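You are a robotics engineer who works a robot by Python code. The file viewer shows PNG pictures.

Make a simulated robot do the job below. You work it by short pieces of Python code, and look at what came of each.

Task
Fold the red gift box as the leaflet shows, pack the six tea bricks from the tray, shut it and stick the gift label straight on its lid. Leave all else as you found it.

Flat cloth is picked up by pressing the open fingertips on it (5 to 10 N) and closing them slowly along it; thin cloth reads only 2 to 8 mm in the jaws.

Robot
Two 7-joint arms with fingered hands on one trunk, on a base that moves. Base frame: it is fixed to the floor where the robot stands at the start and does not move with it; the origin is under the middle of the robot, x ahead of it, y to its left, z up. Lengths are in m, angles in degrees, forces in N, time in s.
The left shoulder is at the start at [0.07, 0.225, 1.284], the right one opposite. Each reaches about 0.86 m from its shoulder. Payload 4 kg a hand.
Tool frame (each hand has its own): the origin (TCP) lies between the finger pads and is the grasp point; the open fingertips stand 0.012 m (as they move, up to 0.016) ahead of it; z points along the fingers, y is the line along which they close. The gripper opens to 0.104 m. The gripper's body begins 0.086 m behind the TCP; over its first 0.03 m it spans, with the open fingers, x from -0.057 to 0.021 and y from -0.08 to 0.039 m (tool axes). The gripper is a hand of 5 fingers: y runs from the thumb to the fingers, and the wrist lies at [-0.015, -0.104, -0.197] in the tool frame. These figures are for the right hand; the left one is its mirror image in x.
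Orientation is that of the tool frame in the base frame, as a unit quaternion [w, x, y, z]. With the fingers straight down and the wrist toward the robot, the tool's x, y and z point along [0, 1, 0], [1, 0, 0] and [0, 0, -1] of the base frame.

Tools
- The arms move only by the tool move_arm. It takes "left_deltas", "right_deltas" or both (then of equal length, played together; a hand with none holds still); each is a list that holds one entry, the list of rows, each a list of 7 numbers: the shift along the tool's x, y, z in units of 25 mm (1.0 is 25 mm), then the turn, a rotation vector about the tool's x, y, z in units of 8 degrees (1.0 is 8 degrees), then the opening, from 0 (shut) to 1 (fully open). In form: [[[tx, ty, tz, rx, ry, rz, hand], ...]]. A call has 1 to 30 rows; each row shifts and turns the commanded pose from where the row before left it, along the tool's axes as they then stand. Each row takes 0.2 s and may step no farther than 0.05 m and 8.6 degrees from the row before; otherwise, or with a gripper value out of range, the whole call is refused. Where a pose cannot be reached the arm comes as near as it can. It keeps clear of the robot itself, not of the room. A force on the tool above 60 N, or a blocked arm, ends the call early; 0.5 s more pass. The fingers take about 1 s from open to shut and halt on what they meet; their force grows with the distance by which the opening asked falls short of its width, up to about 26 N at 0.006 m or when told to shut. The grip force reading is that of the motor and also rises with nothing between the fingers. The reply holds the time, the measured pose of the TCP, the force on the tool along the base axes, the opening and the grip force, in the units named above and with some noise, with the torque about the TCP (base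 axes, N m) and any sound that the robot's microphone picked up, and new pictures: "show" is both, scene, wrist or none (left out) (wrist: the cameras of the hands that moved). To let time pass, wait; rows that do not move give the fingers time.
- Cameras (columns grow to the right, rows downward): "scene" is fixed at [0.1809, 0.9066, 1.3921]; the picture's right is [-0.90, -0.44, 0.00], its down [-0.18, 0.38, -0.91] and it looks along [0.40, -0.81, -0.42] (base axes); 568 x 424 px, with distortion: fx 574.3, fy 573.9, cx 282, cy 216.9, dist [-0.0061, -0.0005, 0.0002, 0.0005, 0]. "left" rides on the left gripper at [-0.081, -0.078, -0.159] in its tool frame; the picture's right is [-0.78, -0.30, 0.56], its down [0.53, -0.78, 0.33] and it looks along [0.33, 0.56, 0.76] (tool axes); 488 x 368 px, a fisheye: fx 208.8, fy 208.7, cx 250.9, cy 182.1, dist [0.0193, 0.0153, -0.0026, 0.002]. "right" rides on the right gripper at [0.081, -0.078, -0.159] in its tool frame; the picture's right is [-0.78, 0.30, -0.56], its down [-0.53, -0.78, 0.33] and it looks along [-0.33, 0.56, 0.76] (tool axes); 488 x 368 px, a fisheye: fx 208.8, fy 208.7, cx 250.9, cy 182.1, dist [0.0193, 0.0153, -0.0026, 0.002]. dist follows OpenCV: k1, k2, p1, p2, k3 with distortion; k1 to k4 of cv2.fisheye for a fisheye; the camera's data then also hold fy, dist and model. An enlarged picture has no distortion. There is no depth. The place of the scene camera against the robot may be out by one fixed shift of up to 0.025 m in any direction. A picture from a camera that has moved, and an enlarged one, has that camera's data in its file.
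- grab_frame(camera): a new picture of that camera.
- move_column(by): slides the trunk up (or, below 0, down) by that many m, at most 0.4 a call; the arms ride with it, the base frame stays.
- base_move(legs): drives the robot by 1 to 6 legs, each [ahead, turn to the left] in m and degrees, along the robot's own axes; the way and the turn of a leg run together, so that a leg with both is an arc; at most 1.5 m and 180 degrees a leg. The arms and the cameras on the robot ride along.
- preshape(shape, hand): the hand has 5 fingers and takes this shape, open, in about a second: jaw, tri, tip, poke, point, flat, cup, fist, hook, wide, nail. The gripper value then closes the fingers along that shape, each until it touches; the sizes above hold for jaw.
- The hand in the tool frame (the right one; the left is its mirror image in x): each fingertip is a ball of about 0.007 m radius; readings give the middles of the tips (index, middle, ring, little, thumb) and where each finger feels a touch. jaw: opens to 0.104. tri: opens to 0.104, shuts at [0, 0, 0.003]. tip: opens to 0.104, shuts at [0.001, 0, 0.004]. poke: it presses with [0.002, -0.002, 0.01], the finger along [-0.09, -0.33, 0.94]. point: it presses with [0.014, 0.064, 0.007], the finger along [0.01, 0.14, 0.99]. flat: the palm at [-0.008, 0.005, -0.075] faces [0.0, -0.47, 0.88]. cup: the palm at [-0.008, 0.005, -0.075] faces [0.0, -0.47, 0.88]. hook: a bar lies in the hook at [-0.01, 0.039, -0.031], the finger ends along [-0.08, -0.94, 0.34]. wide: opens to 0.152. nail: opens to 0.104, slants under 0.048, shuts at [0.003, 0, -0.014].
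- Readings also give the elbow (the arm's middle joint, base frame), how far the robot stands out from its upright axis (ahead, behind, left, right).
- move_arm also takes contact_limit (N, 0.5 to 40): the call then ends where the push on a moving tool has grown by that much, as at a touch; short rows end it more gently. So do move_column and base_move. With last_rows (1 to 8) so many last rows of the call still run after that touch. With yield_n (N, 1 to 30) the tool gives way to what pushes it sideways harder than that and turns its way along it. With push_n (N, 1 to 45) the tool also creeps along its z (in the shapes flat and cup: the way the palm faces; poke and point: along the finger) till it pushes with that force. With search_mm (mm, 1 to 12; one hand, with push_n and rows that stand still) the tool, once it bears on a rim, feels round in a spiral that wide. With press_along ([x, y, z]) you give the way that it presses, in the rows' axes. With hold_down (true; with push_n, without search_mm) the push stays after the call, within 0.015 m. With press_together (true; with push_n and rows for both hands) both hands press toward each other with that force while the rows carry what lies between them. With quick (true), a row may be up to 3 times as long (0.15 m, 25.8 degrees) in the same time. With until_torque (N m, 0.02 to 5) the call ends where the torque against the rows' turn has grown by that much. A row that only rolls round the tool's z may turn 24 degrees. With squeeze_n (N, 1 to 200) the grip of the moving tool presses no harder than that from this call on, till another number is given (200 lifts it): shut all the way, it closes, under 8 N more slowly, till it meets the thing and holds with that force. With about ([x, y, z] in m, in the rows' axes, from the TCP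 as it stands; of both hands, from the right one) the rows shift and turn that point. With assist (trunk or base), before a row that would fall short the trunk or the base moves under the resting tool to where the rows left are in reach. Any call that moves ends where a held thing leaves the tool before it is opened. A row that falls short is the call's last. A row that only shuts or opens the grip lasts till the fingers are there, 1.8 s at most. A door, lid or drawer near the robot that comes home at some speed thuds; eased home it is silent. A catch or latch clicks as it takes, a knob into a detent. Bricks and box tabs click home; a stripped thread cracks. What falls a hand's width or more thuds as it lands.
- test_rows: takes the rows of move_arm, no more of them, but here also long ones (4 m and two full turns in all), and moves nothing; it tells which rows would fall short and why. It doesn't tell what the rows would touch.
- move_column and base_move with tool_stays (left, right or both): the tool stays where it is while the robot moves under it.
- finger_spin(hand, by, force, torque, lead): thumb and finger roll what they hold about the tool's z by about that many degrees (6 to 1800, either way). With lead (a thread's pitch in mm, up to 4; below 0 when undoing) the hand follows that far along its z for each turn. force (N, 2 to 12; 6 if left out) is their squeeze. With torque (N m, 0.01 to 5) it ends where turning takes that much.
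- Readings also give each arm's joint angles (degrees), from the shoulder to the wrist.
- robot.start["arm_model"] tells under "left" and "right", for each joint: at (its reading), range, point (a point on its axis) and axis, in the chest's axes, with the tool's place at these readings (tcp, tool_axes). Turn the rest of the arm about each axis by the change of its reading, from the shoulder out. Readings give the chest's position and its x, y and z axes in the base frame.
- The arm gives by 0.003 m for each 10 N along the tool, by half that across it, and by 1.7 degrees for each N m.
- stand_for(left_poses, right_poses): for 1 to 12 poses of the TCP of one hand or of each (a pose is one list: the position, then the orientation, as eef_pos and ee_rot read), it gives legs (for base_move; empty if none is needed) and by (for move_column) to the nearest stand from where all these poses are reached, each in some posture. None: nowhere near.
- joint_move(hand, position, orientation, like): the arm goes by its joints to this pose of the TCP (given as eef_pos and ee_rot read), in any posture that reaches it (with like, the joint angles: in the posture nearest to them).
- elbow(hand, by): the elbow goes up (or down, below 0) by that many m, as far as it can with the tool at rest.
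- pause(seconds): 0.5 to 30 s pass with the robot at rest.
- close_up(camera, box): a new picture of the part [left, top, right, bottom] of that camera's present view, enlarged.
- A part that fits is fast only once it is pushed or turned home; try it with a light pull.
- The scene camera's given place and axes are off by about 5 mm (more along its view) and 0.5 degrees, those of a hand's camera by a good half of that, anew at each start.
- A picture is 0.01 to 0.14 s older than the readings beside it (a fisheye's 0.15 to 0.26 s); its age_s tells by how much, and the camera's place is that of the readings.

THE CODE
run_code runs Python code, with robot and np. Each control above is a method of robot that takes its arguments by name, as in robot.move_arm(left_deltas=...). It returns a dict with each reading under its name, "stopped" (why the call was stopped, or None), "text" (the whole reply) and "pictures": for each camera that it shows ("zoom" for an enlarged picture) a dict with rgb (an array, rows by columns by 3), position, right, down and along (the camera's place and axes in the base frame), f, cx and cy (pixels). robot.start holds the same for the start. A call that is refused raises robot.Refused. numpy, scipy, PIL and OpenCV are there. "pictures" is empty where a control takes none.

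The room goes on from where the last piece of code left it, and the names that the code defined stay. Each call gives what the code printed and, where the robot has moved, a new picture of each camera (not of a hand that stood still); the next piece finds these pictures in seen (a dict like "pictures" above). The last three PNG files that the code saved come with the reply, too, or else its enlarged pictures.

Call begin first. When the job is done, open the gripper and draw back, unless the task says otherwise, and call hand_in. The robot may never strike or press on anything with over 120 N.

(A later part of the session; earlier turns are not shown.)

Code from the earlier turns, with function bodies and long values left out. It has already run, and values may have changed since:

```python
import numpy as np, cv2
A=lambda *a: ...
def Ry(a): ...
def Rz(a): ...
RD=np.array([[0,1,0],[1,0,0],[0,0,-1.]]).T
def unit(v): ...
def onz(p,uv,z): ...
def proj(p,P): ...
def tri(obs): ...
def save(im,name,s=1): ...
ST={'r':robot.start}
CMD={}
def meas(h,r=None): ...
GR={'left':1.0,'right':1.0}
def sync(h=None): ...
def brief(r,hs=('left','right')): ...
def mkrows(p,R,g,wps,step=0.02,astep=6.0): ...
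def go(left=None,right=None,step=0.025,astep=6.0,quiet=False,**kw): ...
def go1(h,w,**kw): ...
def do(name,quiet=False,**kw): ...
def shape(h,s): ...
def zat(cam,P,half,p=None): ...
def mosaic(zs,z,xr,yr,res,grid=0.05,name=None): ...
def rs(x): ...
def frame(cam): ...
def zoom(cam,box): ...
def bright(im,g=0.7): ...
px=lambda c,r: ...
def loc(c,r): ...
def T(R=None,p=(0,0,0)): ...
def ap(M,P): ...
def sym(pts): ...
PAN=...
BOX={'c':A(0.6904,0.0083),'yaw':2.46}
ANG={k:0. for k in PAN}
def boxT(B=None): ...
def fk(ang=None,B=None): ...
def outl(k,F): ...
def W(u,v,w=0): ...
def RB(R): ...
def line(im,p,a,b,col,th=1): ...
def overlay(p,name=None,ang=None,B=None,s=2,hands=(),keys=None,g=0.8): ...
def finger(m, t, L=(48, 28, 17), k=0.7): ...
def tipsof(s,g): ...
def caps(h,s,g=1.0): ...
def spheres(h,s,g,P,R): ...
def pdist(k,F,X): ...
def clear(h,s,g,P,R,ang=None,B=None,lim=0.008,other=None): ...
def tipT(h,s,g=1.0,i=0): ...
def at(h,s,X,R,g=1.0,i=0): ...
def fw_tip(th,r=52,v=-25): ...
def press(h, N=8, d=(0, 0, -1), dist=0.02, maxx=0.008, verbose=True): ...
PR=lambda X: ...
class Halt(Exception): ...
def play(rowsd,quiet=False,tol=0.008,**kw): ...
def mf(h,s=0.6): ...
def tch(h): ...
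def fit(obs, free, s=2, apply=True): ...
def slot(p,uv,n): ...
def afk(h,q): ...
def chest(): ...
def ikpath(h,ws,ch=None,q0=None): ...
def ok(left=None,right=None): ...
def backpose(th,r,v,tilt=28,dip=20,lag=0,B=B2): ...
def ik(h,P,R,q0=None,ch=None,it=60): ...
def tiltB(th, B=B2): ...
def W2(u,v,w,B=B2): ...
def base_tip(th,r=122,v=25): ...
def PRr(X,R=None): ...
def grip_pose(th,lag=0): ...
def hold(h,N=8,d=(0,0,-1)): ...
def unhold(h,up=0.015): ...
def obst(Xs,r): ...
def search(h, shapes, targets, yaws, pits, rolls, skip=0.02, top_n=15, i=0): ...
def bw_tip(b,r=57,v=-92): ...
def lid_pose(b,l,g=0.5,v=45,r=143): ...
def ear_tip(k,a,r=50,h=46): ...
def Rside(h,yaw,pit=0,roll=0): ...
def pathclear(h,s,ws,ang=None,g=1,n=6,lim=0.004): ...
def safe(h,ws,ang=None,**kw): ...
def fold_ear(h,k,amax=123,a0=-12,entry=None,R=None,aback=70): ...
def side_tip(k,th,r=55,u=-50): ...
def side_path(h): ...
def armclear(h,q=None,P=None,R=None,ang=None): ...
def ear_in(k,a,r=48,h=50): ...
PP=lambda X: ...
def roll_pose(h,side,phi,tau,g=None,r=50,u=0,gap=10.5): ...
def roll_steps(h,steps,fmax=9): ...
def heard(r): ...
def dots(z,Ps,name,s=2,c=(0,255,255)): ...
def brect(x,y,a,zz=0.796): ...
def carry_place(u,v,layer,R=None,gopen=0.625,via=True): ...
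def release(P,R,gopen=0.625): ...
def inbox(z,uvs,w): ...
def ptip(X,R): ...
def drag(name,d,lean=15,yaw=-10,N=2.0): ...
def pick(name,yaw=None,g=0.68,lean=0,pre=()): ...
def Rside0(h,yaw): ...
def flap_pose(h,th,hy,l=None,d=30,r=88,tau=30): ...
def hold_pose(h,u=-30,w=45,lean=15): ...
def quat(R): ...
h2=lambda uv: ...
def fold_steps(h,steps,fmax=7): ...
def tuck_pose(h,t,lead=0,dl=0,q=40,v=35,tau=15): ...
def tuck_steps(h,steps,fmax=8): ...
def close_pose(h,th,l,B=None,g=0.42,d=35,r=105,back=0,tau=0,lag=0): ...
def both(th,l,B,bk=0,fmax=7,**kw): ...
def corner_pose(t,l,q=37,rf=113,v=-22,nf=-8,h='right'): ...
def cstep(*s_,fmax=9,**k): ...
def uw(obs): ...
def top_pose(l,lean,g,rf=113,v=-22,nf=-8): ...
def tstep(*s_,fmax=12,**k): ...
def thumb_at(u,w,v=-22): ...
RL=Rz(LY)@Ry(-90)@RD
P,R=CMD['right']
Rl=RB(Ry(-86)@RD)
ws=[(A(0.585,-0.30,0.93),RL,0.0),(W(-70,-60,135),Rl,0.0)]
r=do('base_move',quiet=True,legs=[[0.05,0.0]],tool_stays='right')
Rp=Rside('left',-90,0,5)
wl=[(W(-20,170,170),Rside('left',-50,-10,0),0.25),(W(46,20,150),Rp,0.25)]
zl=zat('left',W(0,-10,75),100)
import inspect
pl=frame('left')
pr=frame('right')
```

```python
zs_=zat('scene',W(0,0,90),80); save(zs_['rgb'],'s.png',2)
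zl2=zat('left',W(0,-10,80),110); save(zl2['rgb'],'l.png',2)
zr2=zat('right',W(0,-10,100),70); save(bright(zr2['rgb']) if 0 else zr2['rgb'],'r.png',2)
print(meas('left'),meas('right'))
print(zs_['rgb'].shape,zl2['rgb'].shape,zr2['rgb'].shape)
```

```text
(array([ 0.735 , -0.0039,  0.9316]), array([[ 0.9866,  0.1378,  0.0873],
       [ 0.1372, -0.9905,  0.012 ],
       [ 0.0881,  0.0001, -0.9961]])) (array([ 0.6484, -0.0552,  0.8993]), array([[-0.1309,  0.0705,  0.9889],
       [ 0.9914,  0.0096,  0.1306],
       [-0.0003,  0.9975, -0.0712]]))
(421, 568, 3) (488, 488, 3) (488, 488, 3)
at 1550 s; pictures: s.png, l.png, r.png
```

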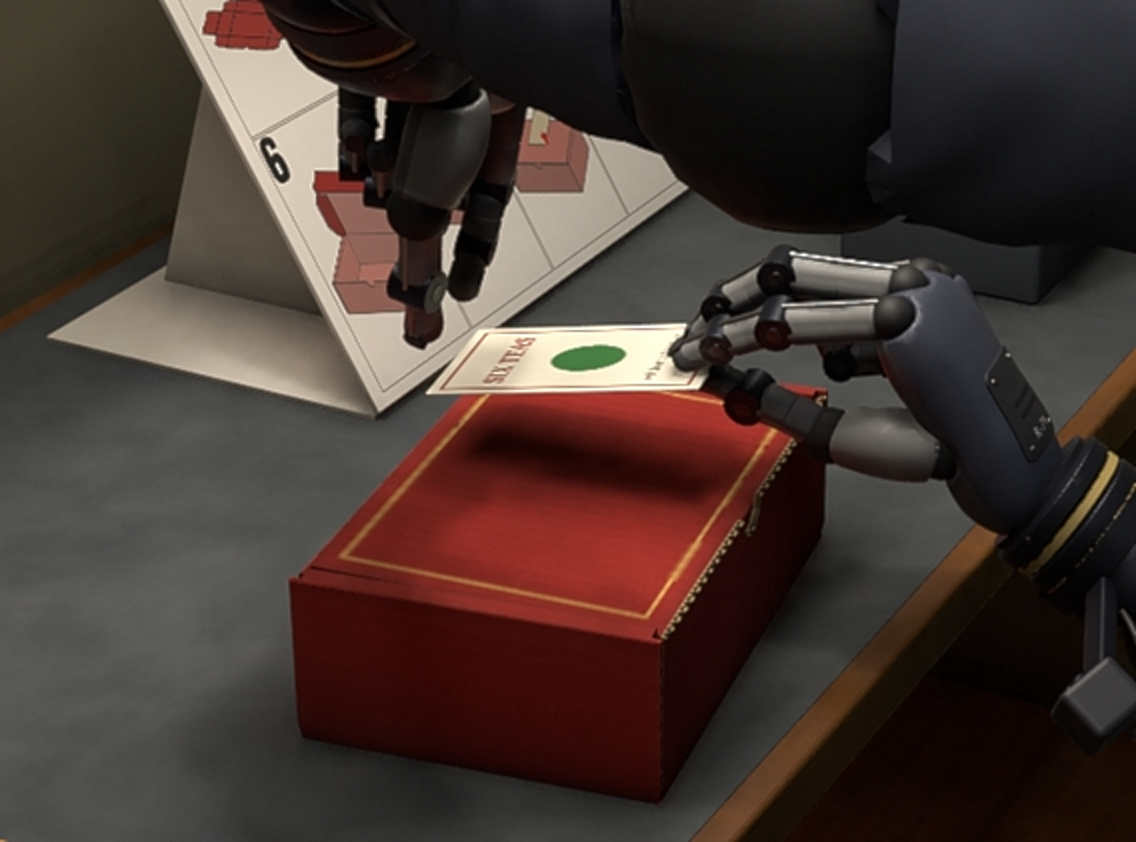

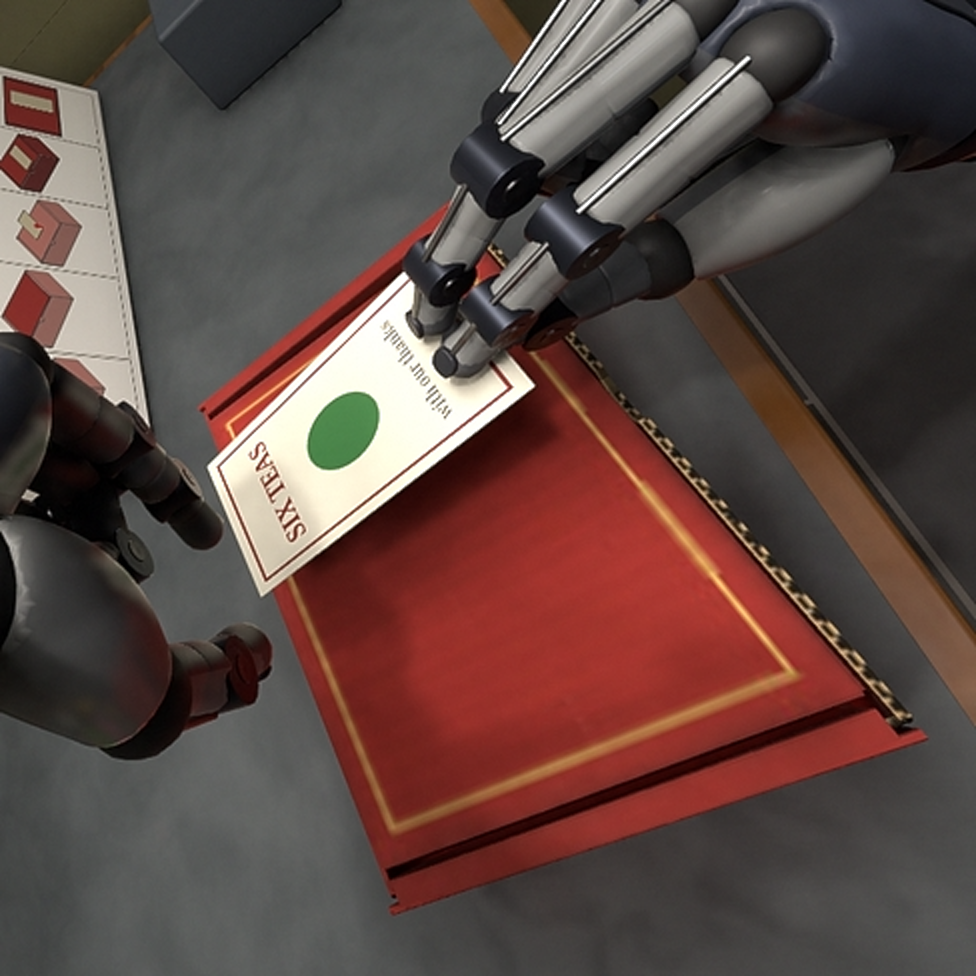

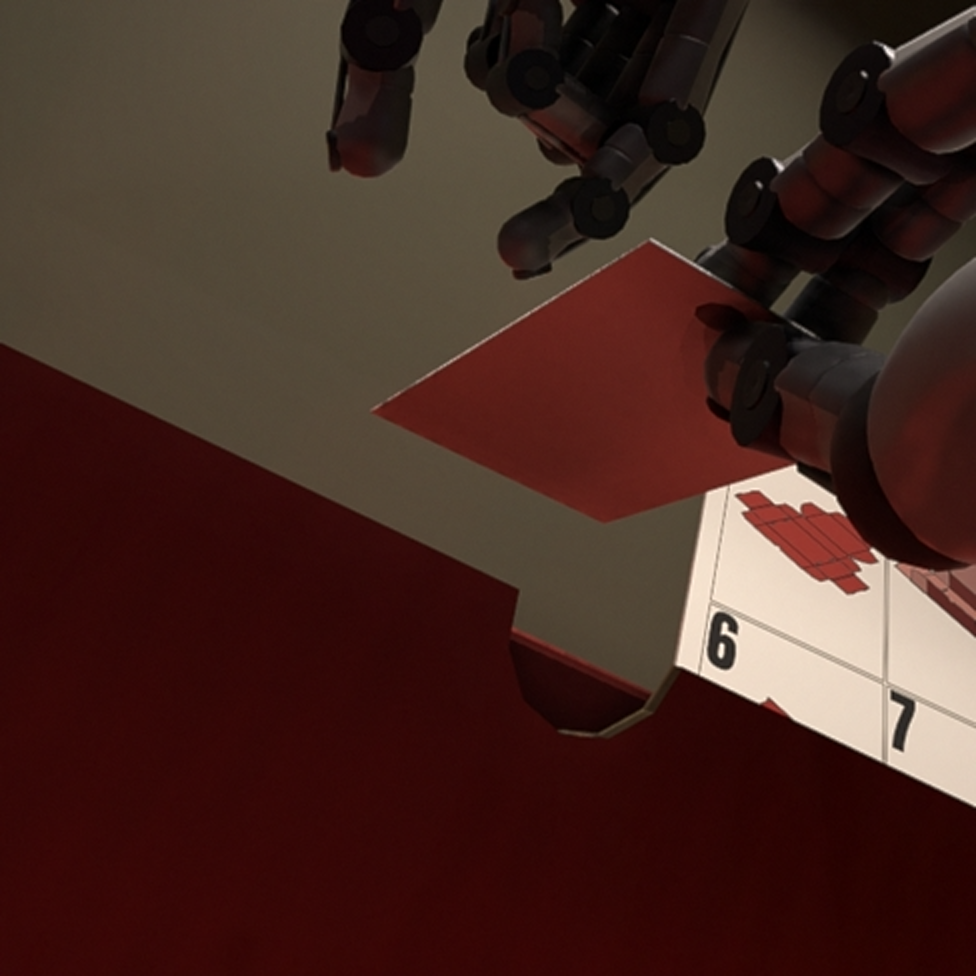

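```python
Ti=np.linalg.inv(boxT())
def tb(obs):
    o=tri([(p,h2(uv)) for p,uv in obs]); P=o[0] if isinstance(o,tuple) else o
    return P,np.round(ap(Ti,P)*1000,1),(o[1] if isinstance(o,tuple) else None)
L={}
for k,a,b in [('NL',(536,384),(651,238)),('FL',(262,596),(371,411)),('FR',(208,466),(604,522))]:
    L[k]=tb([(zl2,a),(zr2,b)]); print(k,L[k])
print('FL scene',tb([(zl2,(262,596)),(zs_,(427,393))]))
print('FR scene',tb([(zl2,(208,466)),(zs_,(477,328))]))
print('frame BL',tb([(zl2,(394,830)),(zs_,(342,556))]))
print('frame FL',tb([(zl2,(795,673)),(zs_,(647,616))]))
for w in (64,66,68,70):
    print(w,inbox(zl2,[(394,830),(795,673),(231,427),(386,868),(866,692),(926,738),(394,912),(203,408)],w))
print(np.linalg.norm(L['NL'][0]-L['FL'][0]),np.linalg.norm(L['FR'][0]-L['FL'][0]))
```

```text
NL (array([ 0.6379, -0.0287,  0.8996]), array([-54.6,   6.8, 117.6]), array([0.001, 0.001]))
FL (array([ 0.7498, -0.012 ,  0.8802]), array([58.5,  8.5, 98.2]), array([0.0012, 0.0012]))
FR (array([ 0.759 , -0.0715,  0.8818]), array([ 59.7, -51.7,  99.8]), array([0.0013, 0.0013]))
FL scene (array([ 0.7472, -0.0099,  0.8829]), array([ 56.3,  10.9, 100.9]), array([0.0008, 0.0008]))
FR scene (array([ 0.7568, -0.0683,  0.8844]), array([ 58. , -48.2, 102.4]), array([0.0005, 0.0005]))
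frame BL (array([0.7393, 0.069 , 0.8511]), array([58.9, 90.2, 69.1]), array([0.0003, 0.0003]))
frame FL (array([0.6199, 0.0526, 0.8472]), array([-61.6,  89.8,  65.2]), array([0.0005, 0.0005]))
64 [array([[61.6, 90.1, 64. ]]), array([[-61.2,  89.9,  64. ]]), array([[ 60.6, -87. ,  64. ]]), array([[69.6, 99.2, 64. ]]), array([[-70.7,  98.9,  64. ]]), array([[-73.9, 111.2,  64. ]]), array([[ 72.7, 111. ,  64. ]]), array([[  71. , -107.6,   64. ]])]
66 [array([[60.7, 90.1, 66. ]]), array([[-61.1,  90. ,  66. ]]), array([[ 59.6, -85.4,  66. ]]), array([[68.6, 99.2, 66. ]]), array([[-70.5,  98.9,  66. ]]), array([[-73.7, 111.1,  66. ]]), array([[ 71.6, 110.8,  66. ]]), array([[  69.9, -105.9,   66. ]])]
68 [array([[59.7, 90.2, 68. ]]), array([[-61.,  90.,  68.]]), array([[ 58.7, -83.9,  68. ]]), array([[67.5, 99.1, 68. ]]), array([[-70.3,  98.9,  68. ]]), array([[-73.5, 111. ,  68. ]]), array([[ 70.6, 110.7,  68. ]]), array([[  68.9, -104.1,   68. ]])]
70 [array([[58.7, 90.2, 70. ]]), array([[-60.9,  90.1,  70. ]]), array([[ 57.7, -82.3,  70. ]]), array([[66.5, 99.1, 70. ]]), array([[-70.2,  98.9,  70. ]]), array([[-73.3, 110.8,  70. ]]), array([[ 69.5, 110.6,  70. ]]), array([[  67.9, -102.4,   70. ]])]
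0.11478739849263041 0.06020931546088704
at 1550 s; pictures: none, as the robot has not moved
```

```python
r=robot.close_up(camera='left',box=[168,62,224,118]); za=r['pictures']['zoom']; save(za['rgb'],'a.png',2)
pr=frame('right')
r=robot.close_up(camera='right',box=[300,290,370,350]); zb=r['pictures']['zoom']; save(zb['rgb'],'b.png',2)
import os; print(sorted([f for f in os.listdir('.') if f.endswith('.png')]))
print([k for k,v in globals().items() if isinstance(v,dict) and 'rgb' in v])
```

```text
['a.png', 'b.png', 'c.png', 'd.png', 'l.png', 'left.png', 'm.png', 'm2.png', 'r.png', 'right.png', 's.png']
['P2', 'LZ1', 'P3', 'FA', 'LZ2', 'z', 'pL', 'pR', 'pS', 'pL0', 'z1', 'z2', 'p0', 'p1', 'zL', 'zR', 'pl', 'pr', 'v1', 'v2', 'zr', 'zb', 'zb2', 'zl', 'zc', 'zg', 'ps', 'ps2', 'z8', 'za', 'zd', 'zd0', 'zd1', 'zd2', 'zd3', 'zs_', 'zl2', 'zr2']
at 1550 s; pictures: a.png, b.png
```

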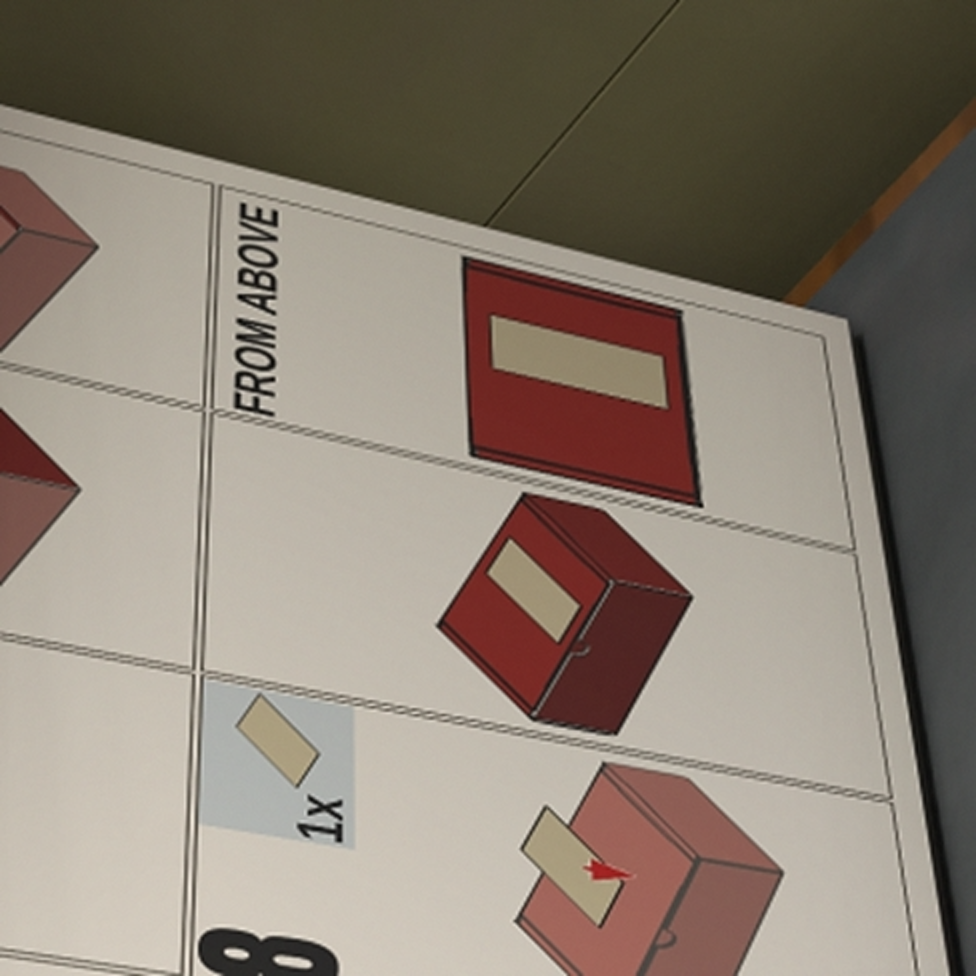

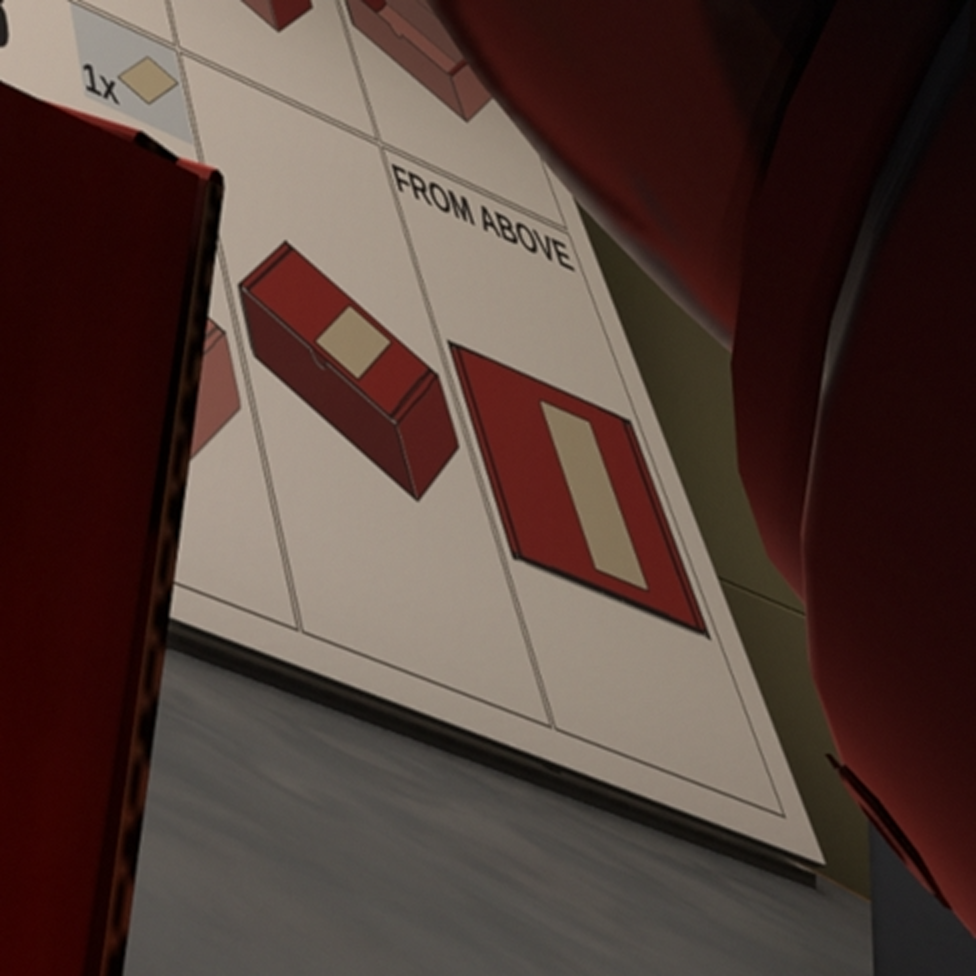

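```python
import cv2
H=cv2.getPerspectiveTransform(np.float32([(463,257),(682,311),(702,506),(471,456)]),np.float32([(72.5,-108.5),(-72.5,-108.5),(-72.5,108.5),(72.5,108.5)]))
q=cv2.perspectiveTransform(np.float32([[(489,315),(664,357),(668,409),(493,369)]]),H)[0]; print(q.round(1),q.mean(0))
H=cv2.getPerspectiveTransform(np.float32([(629,421),(710,637),(515,557),(450,343)]),np.float32([(72.5,-108.5),(-72.5,-108.5),(-72.5,108.5),(72.5,108.5)]))
q=cv2.perspectiveTransform(np.float32([[(589,421),(648,590),(596,569),(540,401)]]),H)[0]; print(q.round(1),q.mean(0))
BOX['c']=W(-0.7,2.7,0)[:2].copy(); print(BOX)
Ti=np.linalg.inv(boxT())
# label in the right tool's frame
pm,Rm=meas('right')
NL,FL,FR=[L[k][0] for k in ('NL','FL','FR')]
ex=unit(FL-NL); ey=unit(FL-FR); ez=unit(np.cross(ex,ey)); ey=np.cross(ez,ex)
cen=(NL+FR)/2
print('centre',np.round(ap(Ti,cen)*1000,1),'axes in box',np.round(Ti[:3,:3]@np.c_[ex,ey,ez],3))
LT=(Rm.T@(cen-pm),Rm.T@np.c_[ex,ey,ez]); print(LT)
print('tcp',np.round(ap(Ti,pm)*1000,1))
print(ST['r']['right_fingertips'] if 'right_fingertips' in ST['r'] else [k for k in ST['r']])
```

```text
[[ 57.4 -49.1]
 [-56.8 -48.8]
 [-56.2   9.8]
 [ 56.5  10.2]] [  0.2132 -19.4581]
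[[ 57.4 -50. ]
 [-56.9 -48.3]
 [-57.2  10.6]
 [ 56.3   9.7]] [ -0.1075 -19.5174]
{'c': array([ 0.6919, -0.0256]), 'yaw': np.float64(7.636943405614759)}
centre [  3.2 -25.2 108.7] axes in box [[ 0.986 -0.019  0.168]
 [ 0.015  0.999  0.028]
 [-0.169 -0.025  0.985]]
(array([-0.0015, -0.005 ,  0.0507]), array([[ 0.017 ,  0.9995,  0.0282],
       [-0.098 , -0.0264,  0.9948],
       [ 0.995 , -0.0196,  0.0975]]))
tcp [-47.  -23.6 117.3]
[[0.0075, 0.0062, 0.0032], [-0.0083, 0.0059, 0.0031], [-0.0252, -0.0036, -0.0661], [-0.0366, -0.0047, -0.0712], [0.0001, -0.006, 0.0025]]
at 1550 s; pictures: none, as the robot has not moved
```

```python
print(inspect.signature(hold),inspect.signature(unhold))
def lpose(tilt,lift=0,du=0,dv=0,dyaw=0):
    # tool pose that lays the label's far edge at its final place, tilted by `tilt` deg (near end up)
    Rlab=RB(Rz(dyaw)@Ry(tilt))
    far=W(56.5+du,-20+dv,68.5+lift)
    cen=far-Rlab[:,0]*0.0565
    R=Rlab@LT[1].T; P=cen-R@LT[0]
    return P,R
for t in (11,12,13,14,15,16):
    P,R=lpose(t); print(t,np.round(ap(Ti,P)*1000,1),np.round(np.degrees(np.arcsin(-R[2,2])),1))
    print('   ',clear('right','tri',0.0,P,R,lim=0.012))
print(robot.test_rows(right_deltas=[mkrows(*CMD['right'],GR['right'],[lpose(14)],0.02)[0]])['text'])
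```

```text
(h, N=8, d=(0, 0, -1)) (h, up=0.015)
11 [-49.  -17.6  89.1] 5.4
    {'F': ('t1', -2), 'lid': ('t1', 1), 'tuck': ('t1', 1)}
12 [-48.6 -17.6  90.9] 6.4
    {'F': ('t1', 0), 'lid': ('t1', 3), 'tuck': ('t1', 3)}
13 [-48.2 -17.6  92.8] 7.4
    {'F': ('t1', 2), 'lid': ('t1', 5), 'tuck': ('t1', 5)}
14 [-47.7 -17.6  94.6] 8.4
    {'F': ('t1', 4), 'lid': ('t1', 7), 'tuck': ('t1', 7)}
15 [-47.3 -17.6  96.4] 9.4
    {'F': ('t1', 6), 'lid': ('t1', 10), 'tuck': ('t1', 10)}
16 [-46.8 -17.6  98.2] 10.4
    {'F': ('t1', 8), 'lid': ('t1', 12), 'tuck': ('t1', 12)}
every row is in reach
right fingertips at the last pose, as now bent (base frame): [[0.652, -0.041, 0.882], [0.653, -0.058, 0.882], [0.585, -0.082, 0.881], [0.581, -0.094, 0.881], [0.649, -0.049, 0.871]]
at 1550 s; pictures: scene
```

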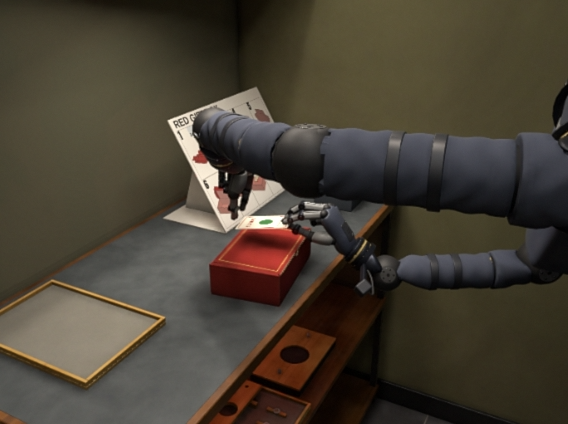

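```python
P,R=lpose(14.5,lift=6)
r=safe('right',(P,R,0.0),step=0.006,astep=2)
do('pause',quiet=True,seconds=0.8); brief(ST['r'],('right',))
tgt=[W(56.5,9.5,68),W(56.5,-49.5,68),W(-56.5,-49.5,66.5),W(-56.5,9.5,66.5)]
def labpts():
    pm,Rm=meas('right'); c=pm+Rm@LT[0]; Rr=Rm@LT[1]
    return [c+Rr@A(a*0.0565,b*0.0295,0) for a,b in [(1,1),(1,-1),(-1,-1),(-1,1)]]
frm=[W(60.3,87,68),W(60.3,-87,68),W(-60.3,-87,66),W(-60.3,87,66)]
zl2=zat('left',W(0,-10,75),100); dots(zl2,[tgt,labpts(),frm],'l.png')
zs_=zat('scene',W(0,0,70),60); save(zs_['rgb'],'s.png',2)
zr2=zat('right',W(-20,-10,85),70); dots(zr2,[labpts()],'r.png')
```

```text
t=1551.6 stop=None
 R p=[ 0.6482 -0.0485  0.8832] z=[ 0.98  0.11 -0.15] y=[ 0.15 -0.    0.99] F=[-0.6, 0.2, -0.1] op=0.0002 gf=10.1
   | left_mean force: [-0.01, -0.03, 0.16]
   | right_mean force: [-0.05, 0.15, 0.08]
   | right_touch: [[0.0087, 0.0015, 0.0032], [-0.0092, 0.0005, 0.0031], -, -, [0.0002, 0.0008, 0.0023]]
at 1552 s; pictures: scene, right, l.png, s.png, r.png
```

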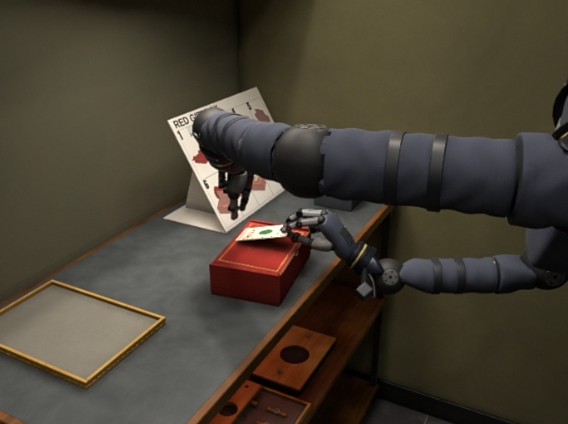

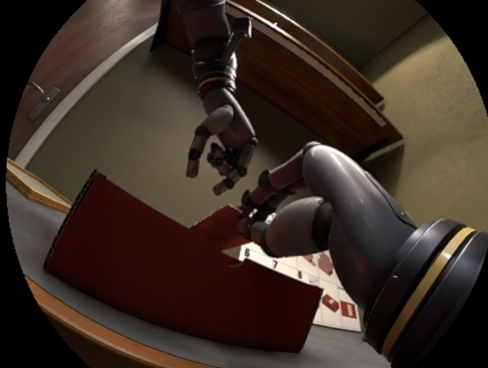

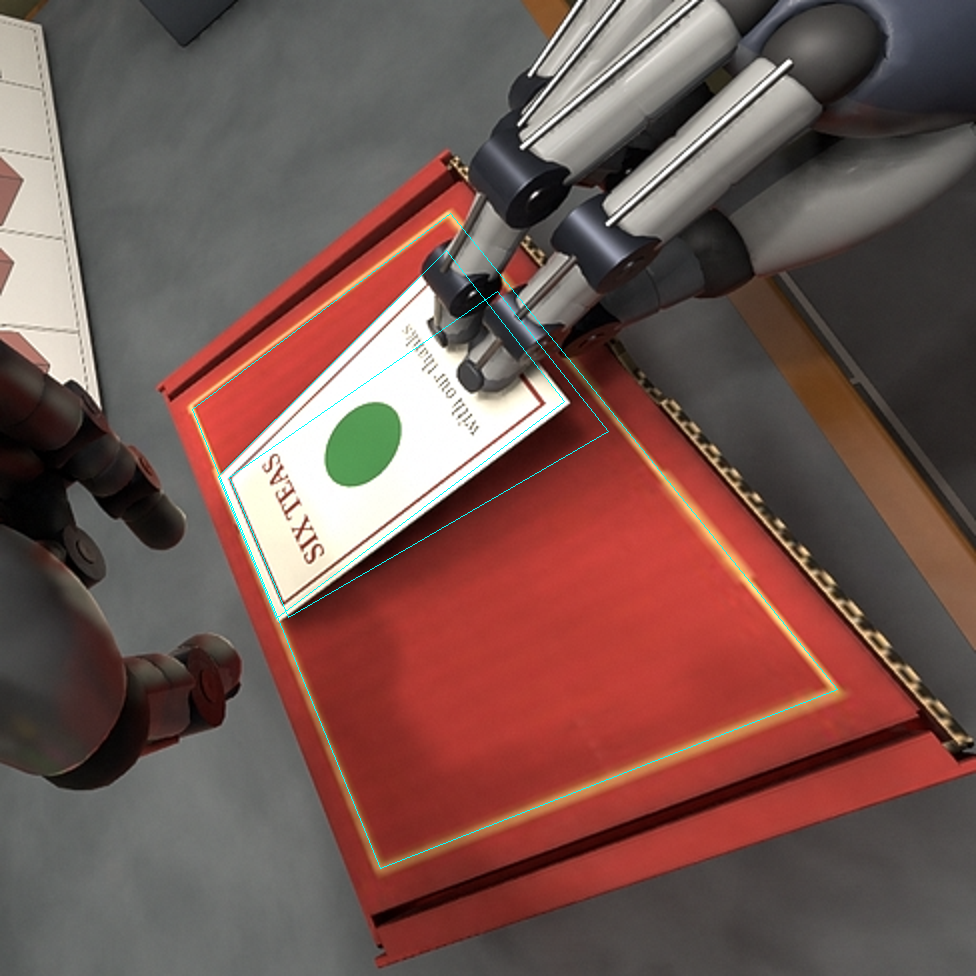

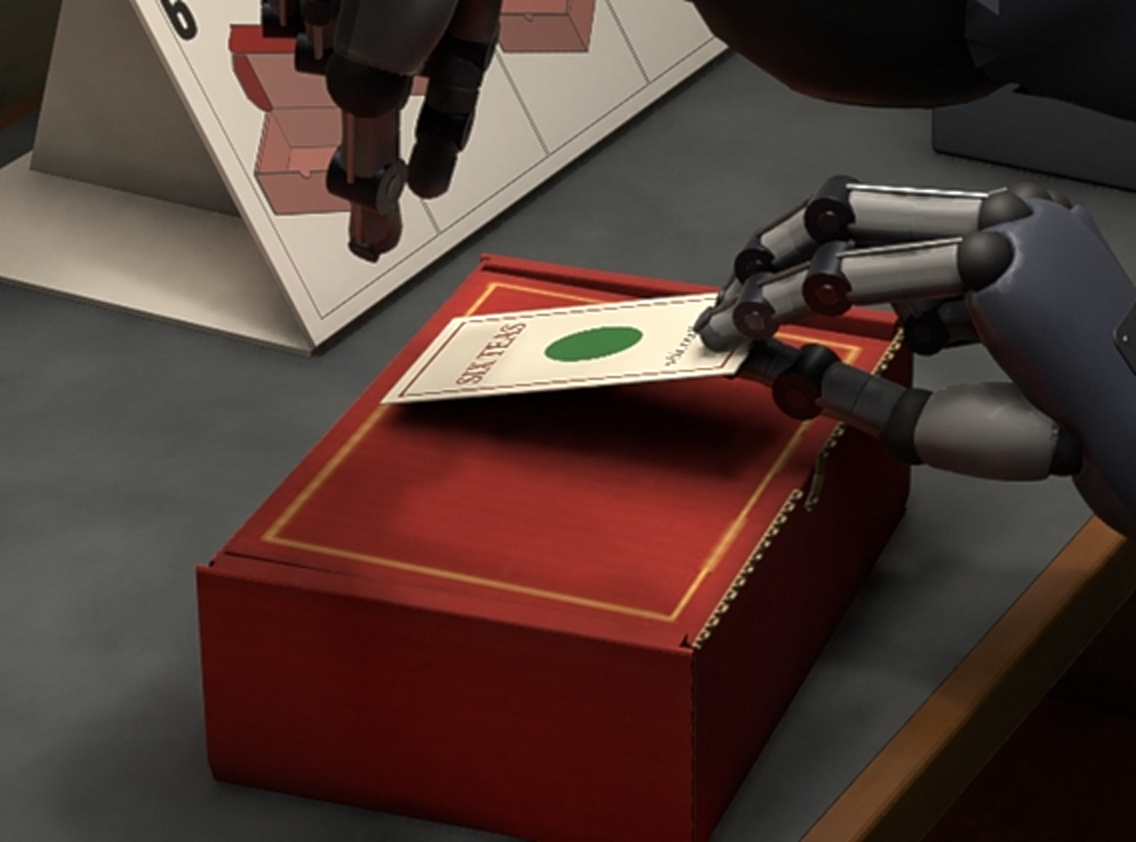

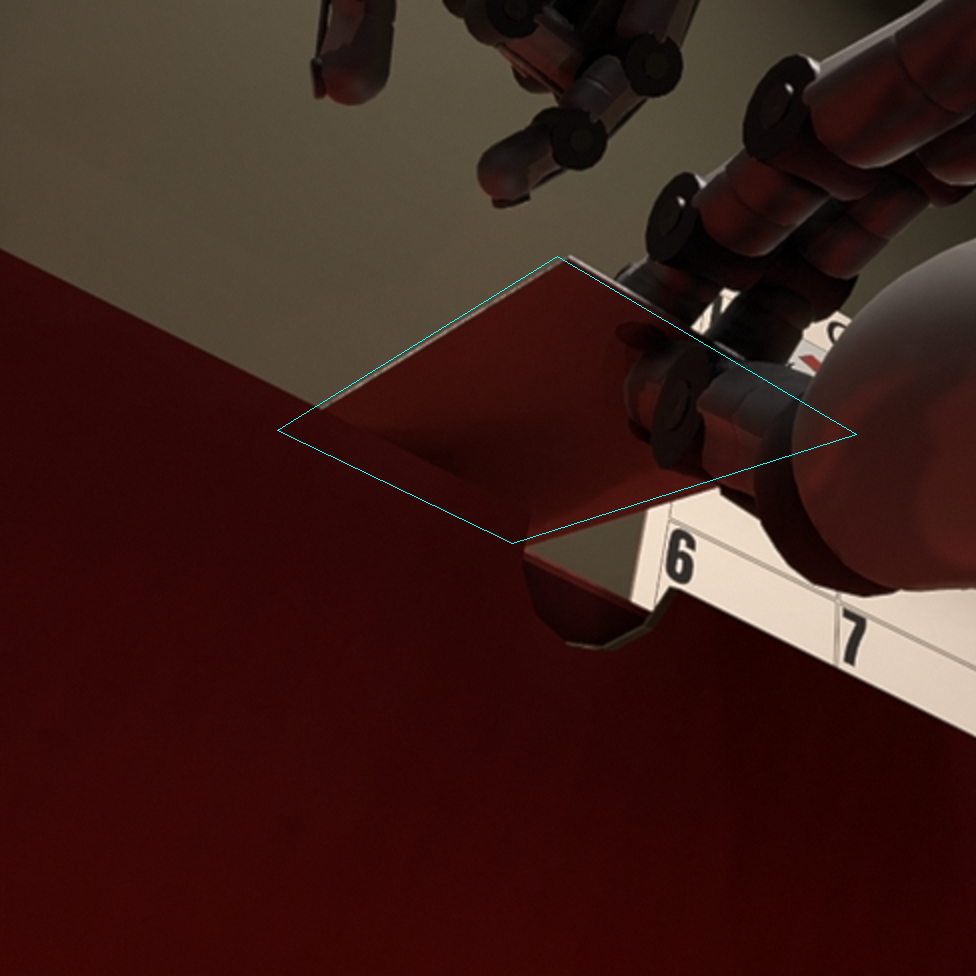

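```python
D={}
for k,a,b in [('NL',(570,403),(732,374)),('FL',(279,621),(381,403)),('FR',(220,475),(452,318)),('gBL',(381,867),(265,540)),('gFL',(839,692),(676,617)),('gBR',(191,406),(493,284)),('gFR',(451,213),(862,348))]:
    D[k]=tb([(zl2,a),(zs_,b)]); print(k,D[k][1],D[k][2])
print([np.round(ap(Ti,p)*1000,1) for p in labpts()])
print(inbox(zl2,[(279,621),(220,475)],74.5),inbox(zl2,[(570,403)],102.8))
print(tb([(zl2,(570,403)),(zr2,(569,256))])[1])
```

```text
NL [-53.1  10.7 101.6] [0.0006 0.0006]
FL [56.1 11.6 75. ] [0.0008 0.0008]
FR [ 56.6 -49.1  74.3] [0.0003 0.0003]
gBL [60.2 86.7 67.6] [0. 0.]
gFL [-61.2  87.1  65.3] [0.001 0.001]
gBR [ 59.4 -89.7  67.2] [0.0011 0.0011]
gFR [-62.3 -91.8  61.6] [0.0018 0.0018]
[array([57.8, 10.1, 74.4]), array([ 57.8, -48.8,  74.6]), array([-51.7, -48.8, 102.6]), array([-51.7,  10.2, 102.4])]
[array([[57.2, 11.5, 74.5]]), array([[ 56.8, -49. ,  74.5]])] [array([[-52.6,  11.5, 102.8]])]
[-53.1  10.2 102.3]
at 1552 s; pictures: none, as the robot has not moved
```

```python
P,R=lpose(14.3,lift=0.5,du=-0.3,dv=-0.5,dyaw=-0.1)
r=safe('right',(P,R,0.0),step=0.002,astep=1)
Rp=CMD['left'][1]
print(ST['r']['left_fingertips'])
r=safe('left',[(W(46,-20,140),Rp,0.25),(W(46,-20,97),Rp,0.25)],step=0.012)
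do('pause',quiet=True,seconds=0.8); brief(ST['r'],('right','left'))
zl2=zat('left',W(10,-15,70),130); dots(zl2,[tgt,frm],'l.png')
zs_=zat('scene',W(0,-10,70),45); save(zs_['rgb'],'s.png',2)
```

```text
[[0.0009, 0.02, 0.0041], [0.0085, -0.004, -0.0467], [0.0245, -0.006, -0.0562], [0.0374, -0.0079, -0.061], [-0.0005, -0.0208, 0.0031]]
t=1555.3 stop=None
 R p=[ 0.6478 -0.0508  0.8782] z=[ 0.98  0.11 -0.15] y=[ 0.15 -0.    0.99] F=[0.1, 1.1, 0.1] op=0.0002 gf=9.9
 L p=[ 0.7398 -0.0408  0.8775] z=[ 0.09  0.01 -1.  ] y=[ 0.13 -0.99  0.  ] F=[-0.3, 0.0, 0.1] op=0.0267 gf=0.0
   | left_mean force: [0.12, -0.19, -0.08]
   | right_mean force: [0.25, 0.03, -0.05]
   | right_touch: [[0.0079, 0.0008, 0.0028], [-0.0094, 0.0012, 0.0032], -, -, [-0.0002, 0.0009, 0.0028]]
at 1555 s; pictures: scene, right, left, l.png, s.png
```

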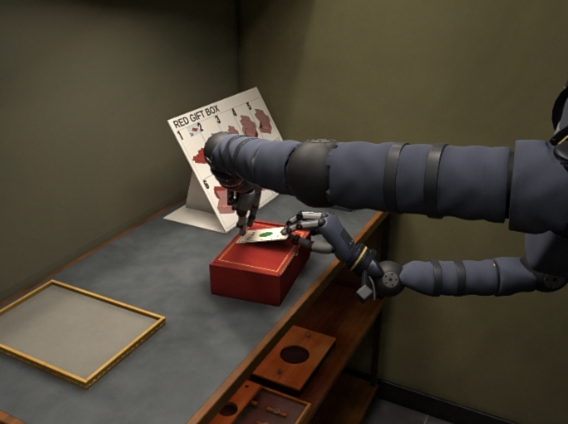

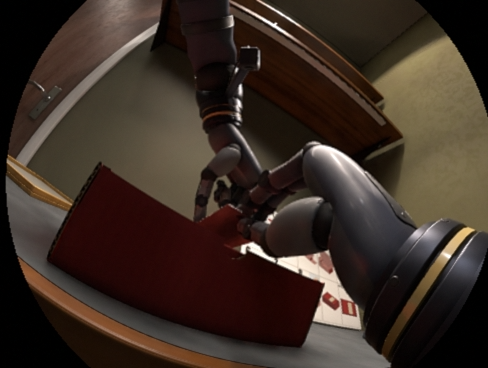

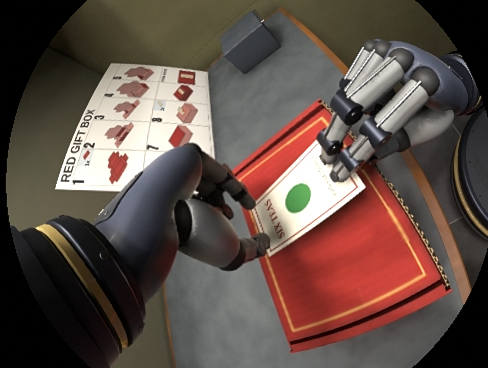

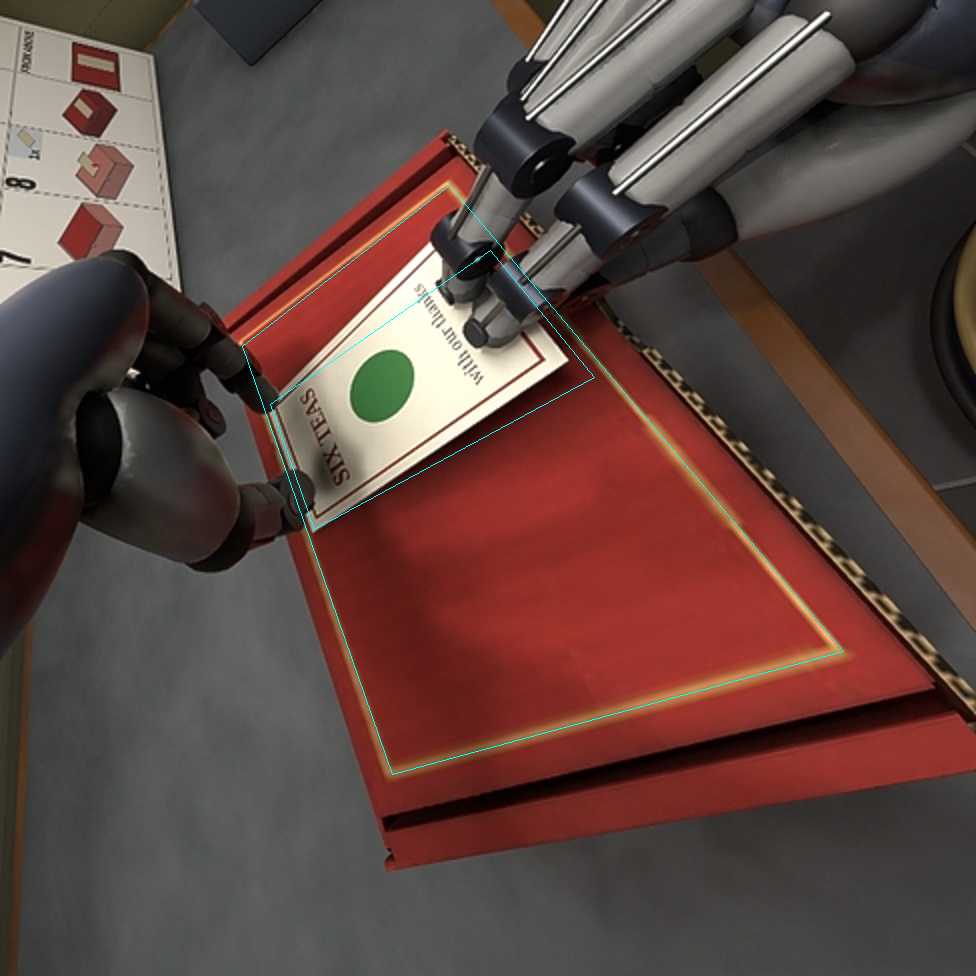

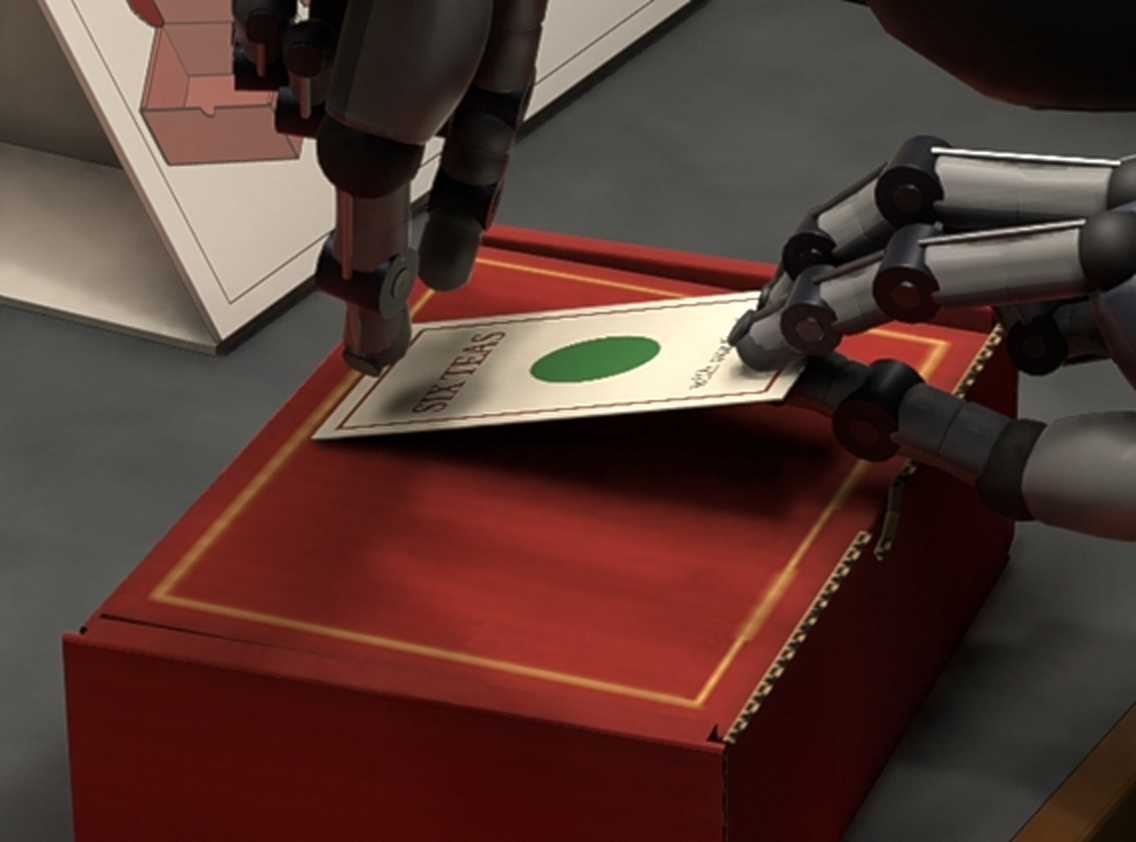

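```python
P,R=CMD['right']; go1('right',(P-A(0,0,0.0012),R,0.0),quiet=True)
F0l=mf('left'); F0r=mf('right',0.5)
go1('left',(W(45,-19.5,88),Rp,0.25),step=0.004,quiet=True)
p,R=CMD['left']
r=robot.move_arm(left_deltas=[mkrows(p,R,GR['left'],[(W(45,-19.5,77),R)],0.001)[0]],contact_limit=1.2); ST['r']=r
print(r['stopped']); pm=meas('left')[0]; print(np.round(ap(Ti,pm)*1000,1))
CMD['left']=(W(45,-19.5,ap(Ti,pm)[2]*1000),R)
print(mf('left')-F0l, mf('right',0.5)-F0r); print(tch('left'))
zl2=zat('left',W(10,-15,70),130); dots(zl2,[tgt,frm],'l.png')
zs_=zat('scene',W(0,-10,70),45); save(zs_['rgb'],'s.png',2)
```

```text
stopped in row 4 (left hand): the force on the tool changed by as much as was asked; the commanded pose now lies on the row's line, as far along as the tool got
[ 44.9 -20.9  85. ]
[0.4  0.37 0.74] [0.36 0.24 0.22]
[None, None, None, None, [-0.0034, -0.0242, 0.0125]]
at 1560 s; pictures: scene, left, l.png, s.png
```

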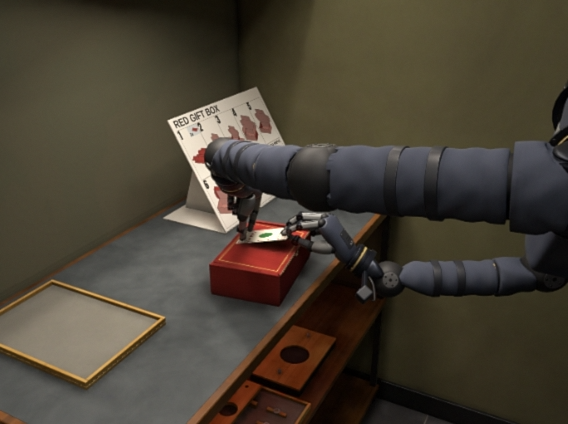

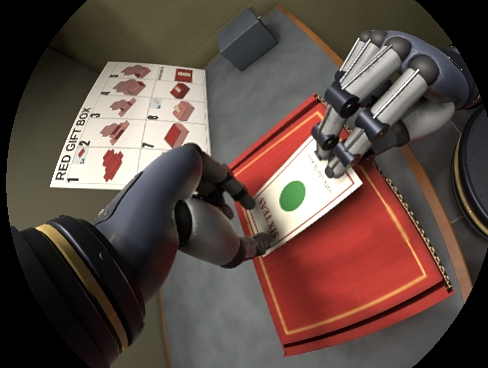

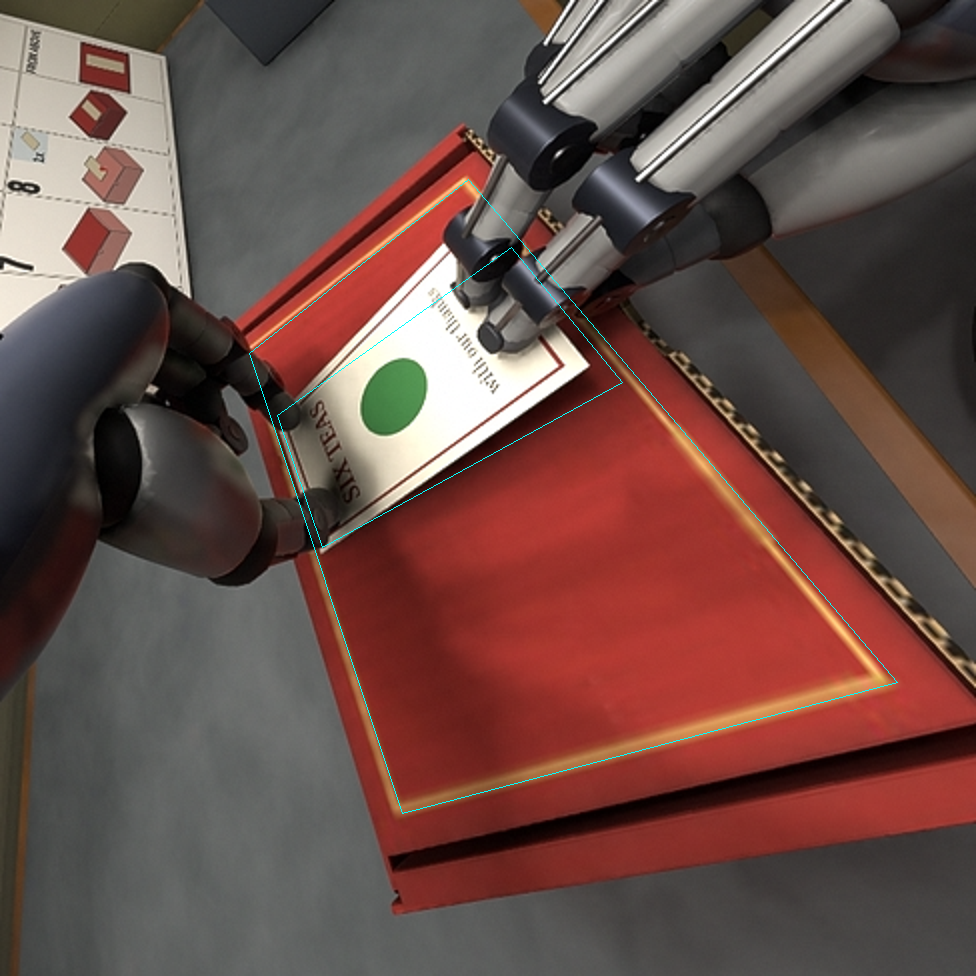

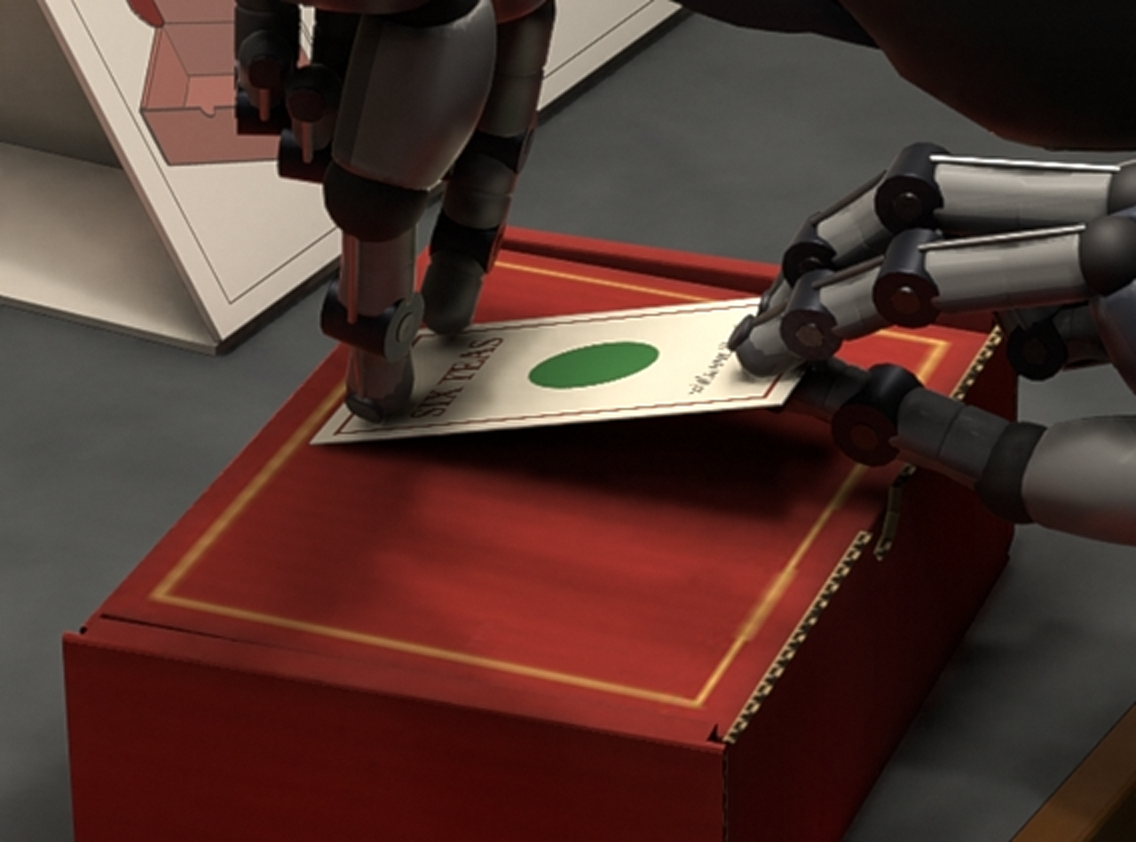

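```python
def rollabout(P,R,C,axis,deg):
    from scipy.spatial.transform import Rotation as Ro
    Q=Ro.from_rotvec(unit(axis)*np.radians(deg)).as_matrix(); return C+Q@(P-C),Q@R
uax=W(1000,0,0)-W(0,0,0)
for i in range(4):
    p,R=CMD['left']; C=p+R@A(-0.0034,-0.0242,0.0125)
    P2_,R2_=rollabout(p,R,C,uax,1.0)
    go1('left',(P2_-A(0,0,0.0001),R2_,0.25),quiet=True)
    f=mf('left')-F0l; print(i,f.round(2),tch('left'),np.round(ap(Ti,meas('left')[0])*1000,1))
    if tch('left')[0] is not None: break
```

```text
0 [ 0.53 -0.06  2.3 ] [[-0.0028, 0.0215, 0.0118], None, None, None, None] [ 45.  -20.9  85.2]
at 1562 s; pictures: scene, left
```

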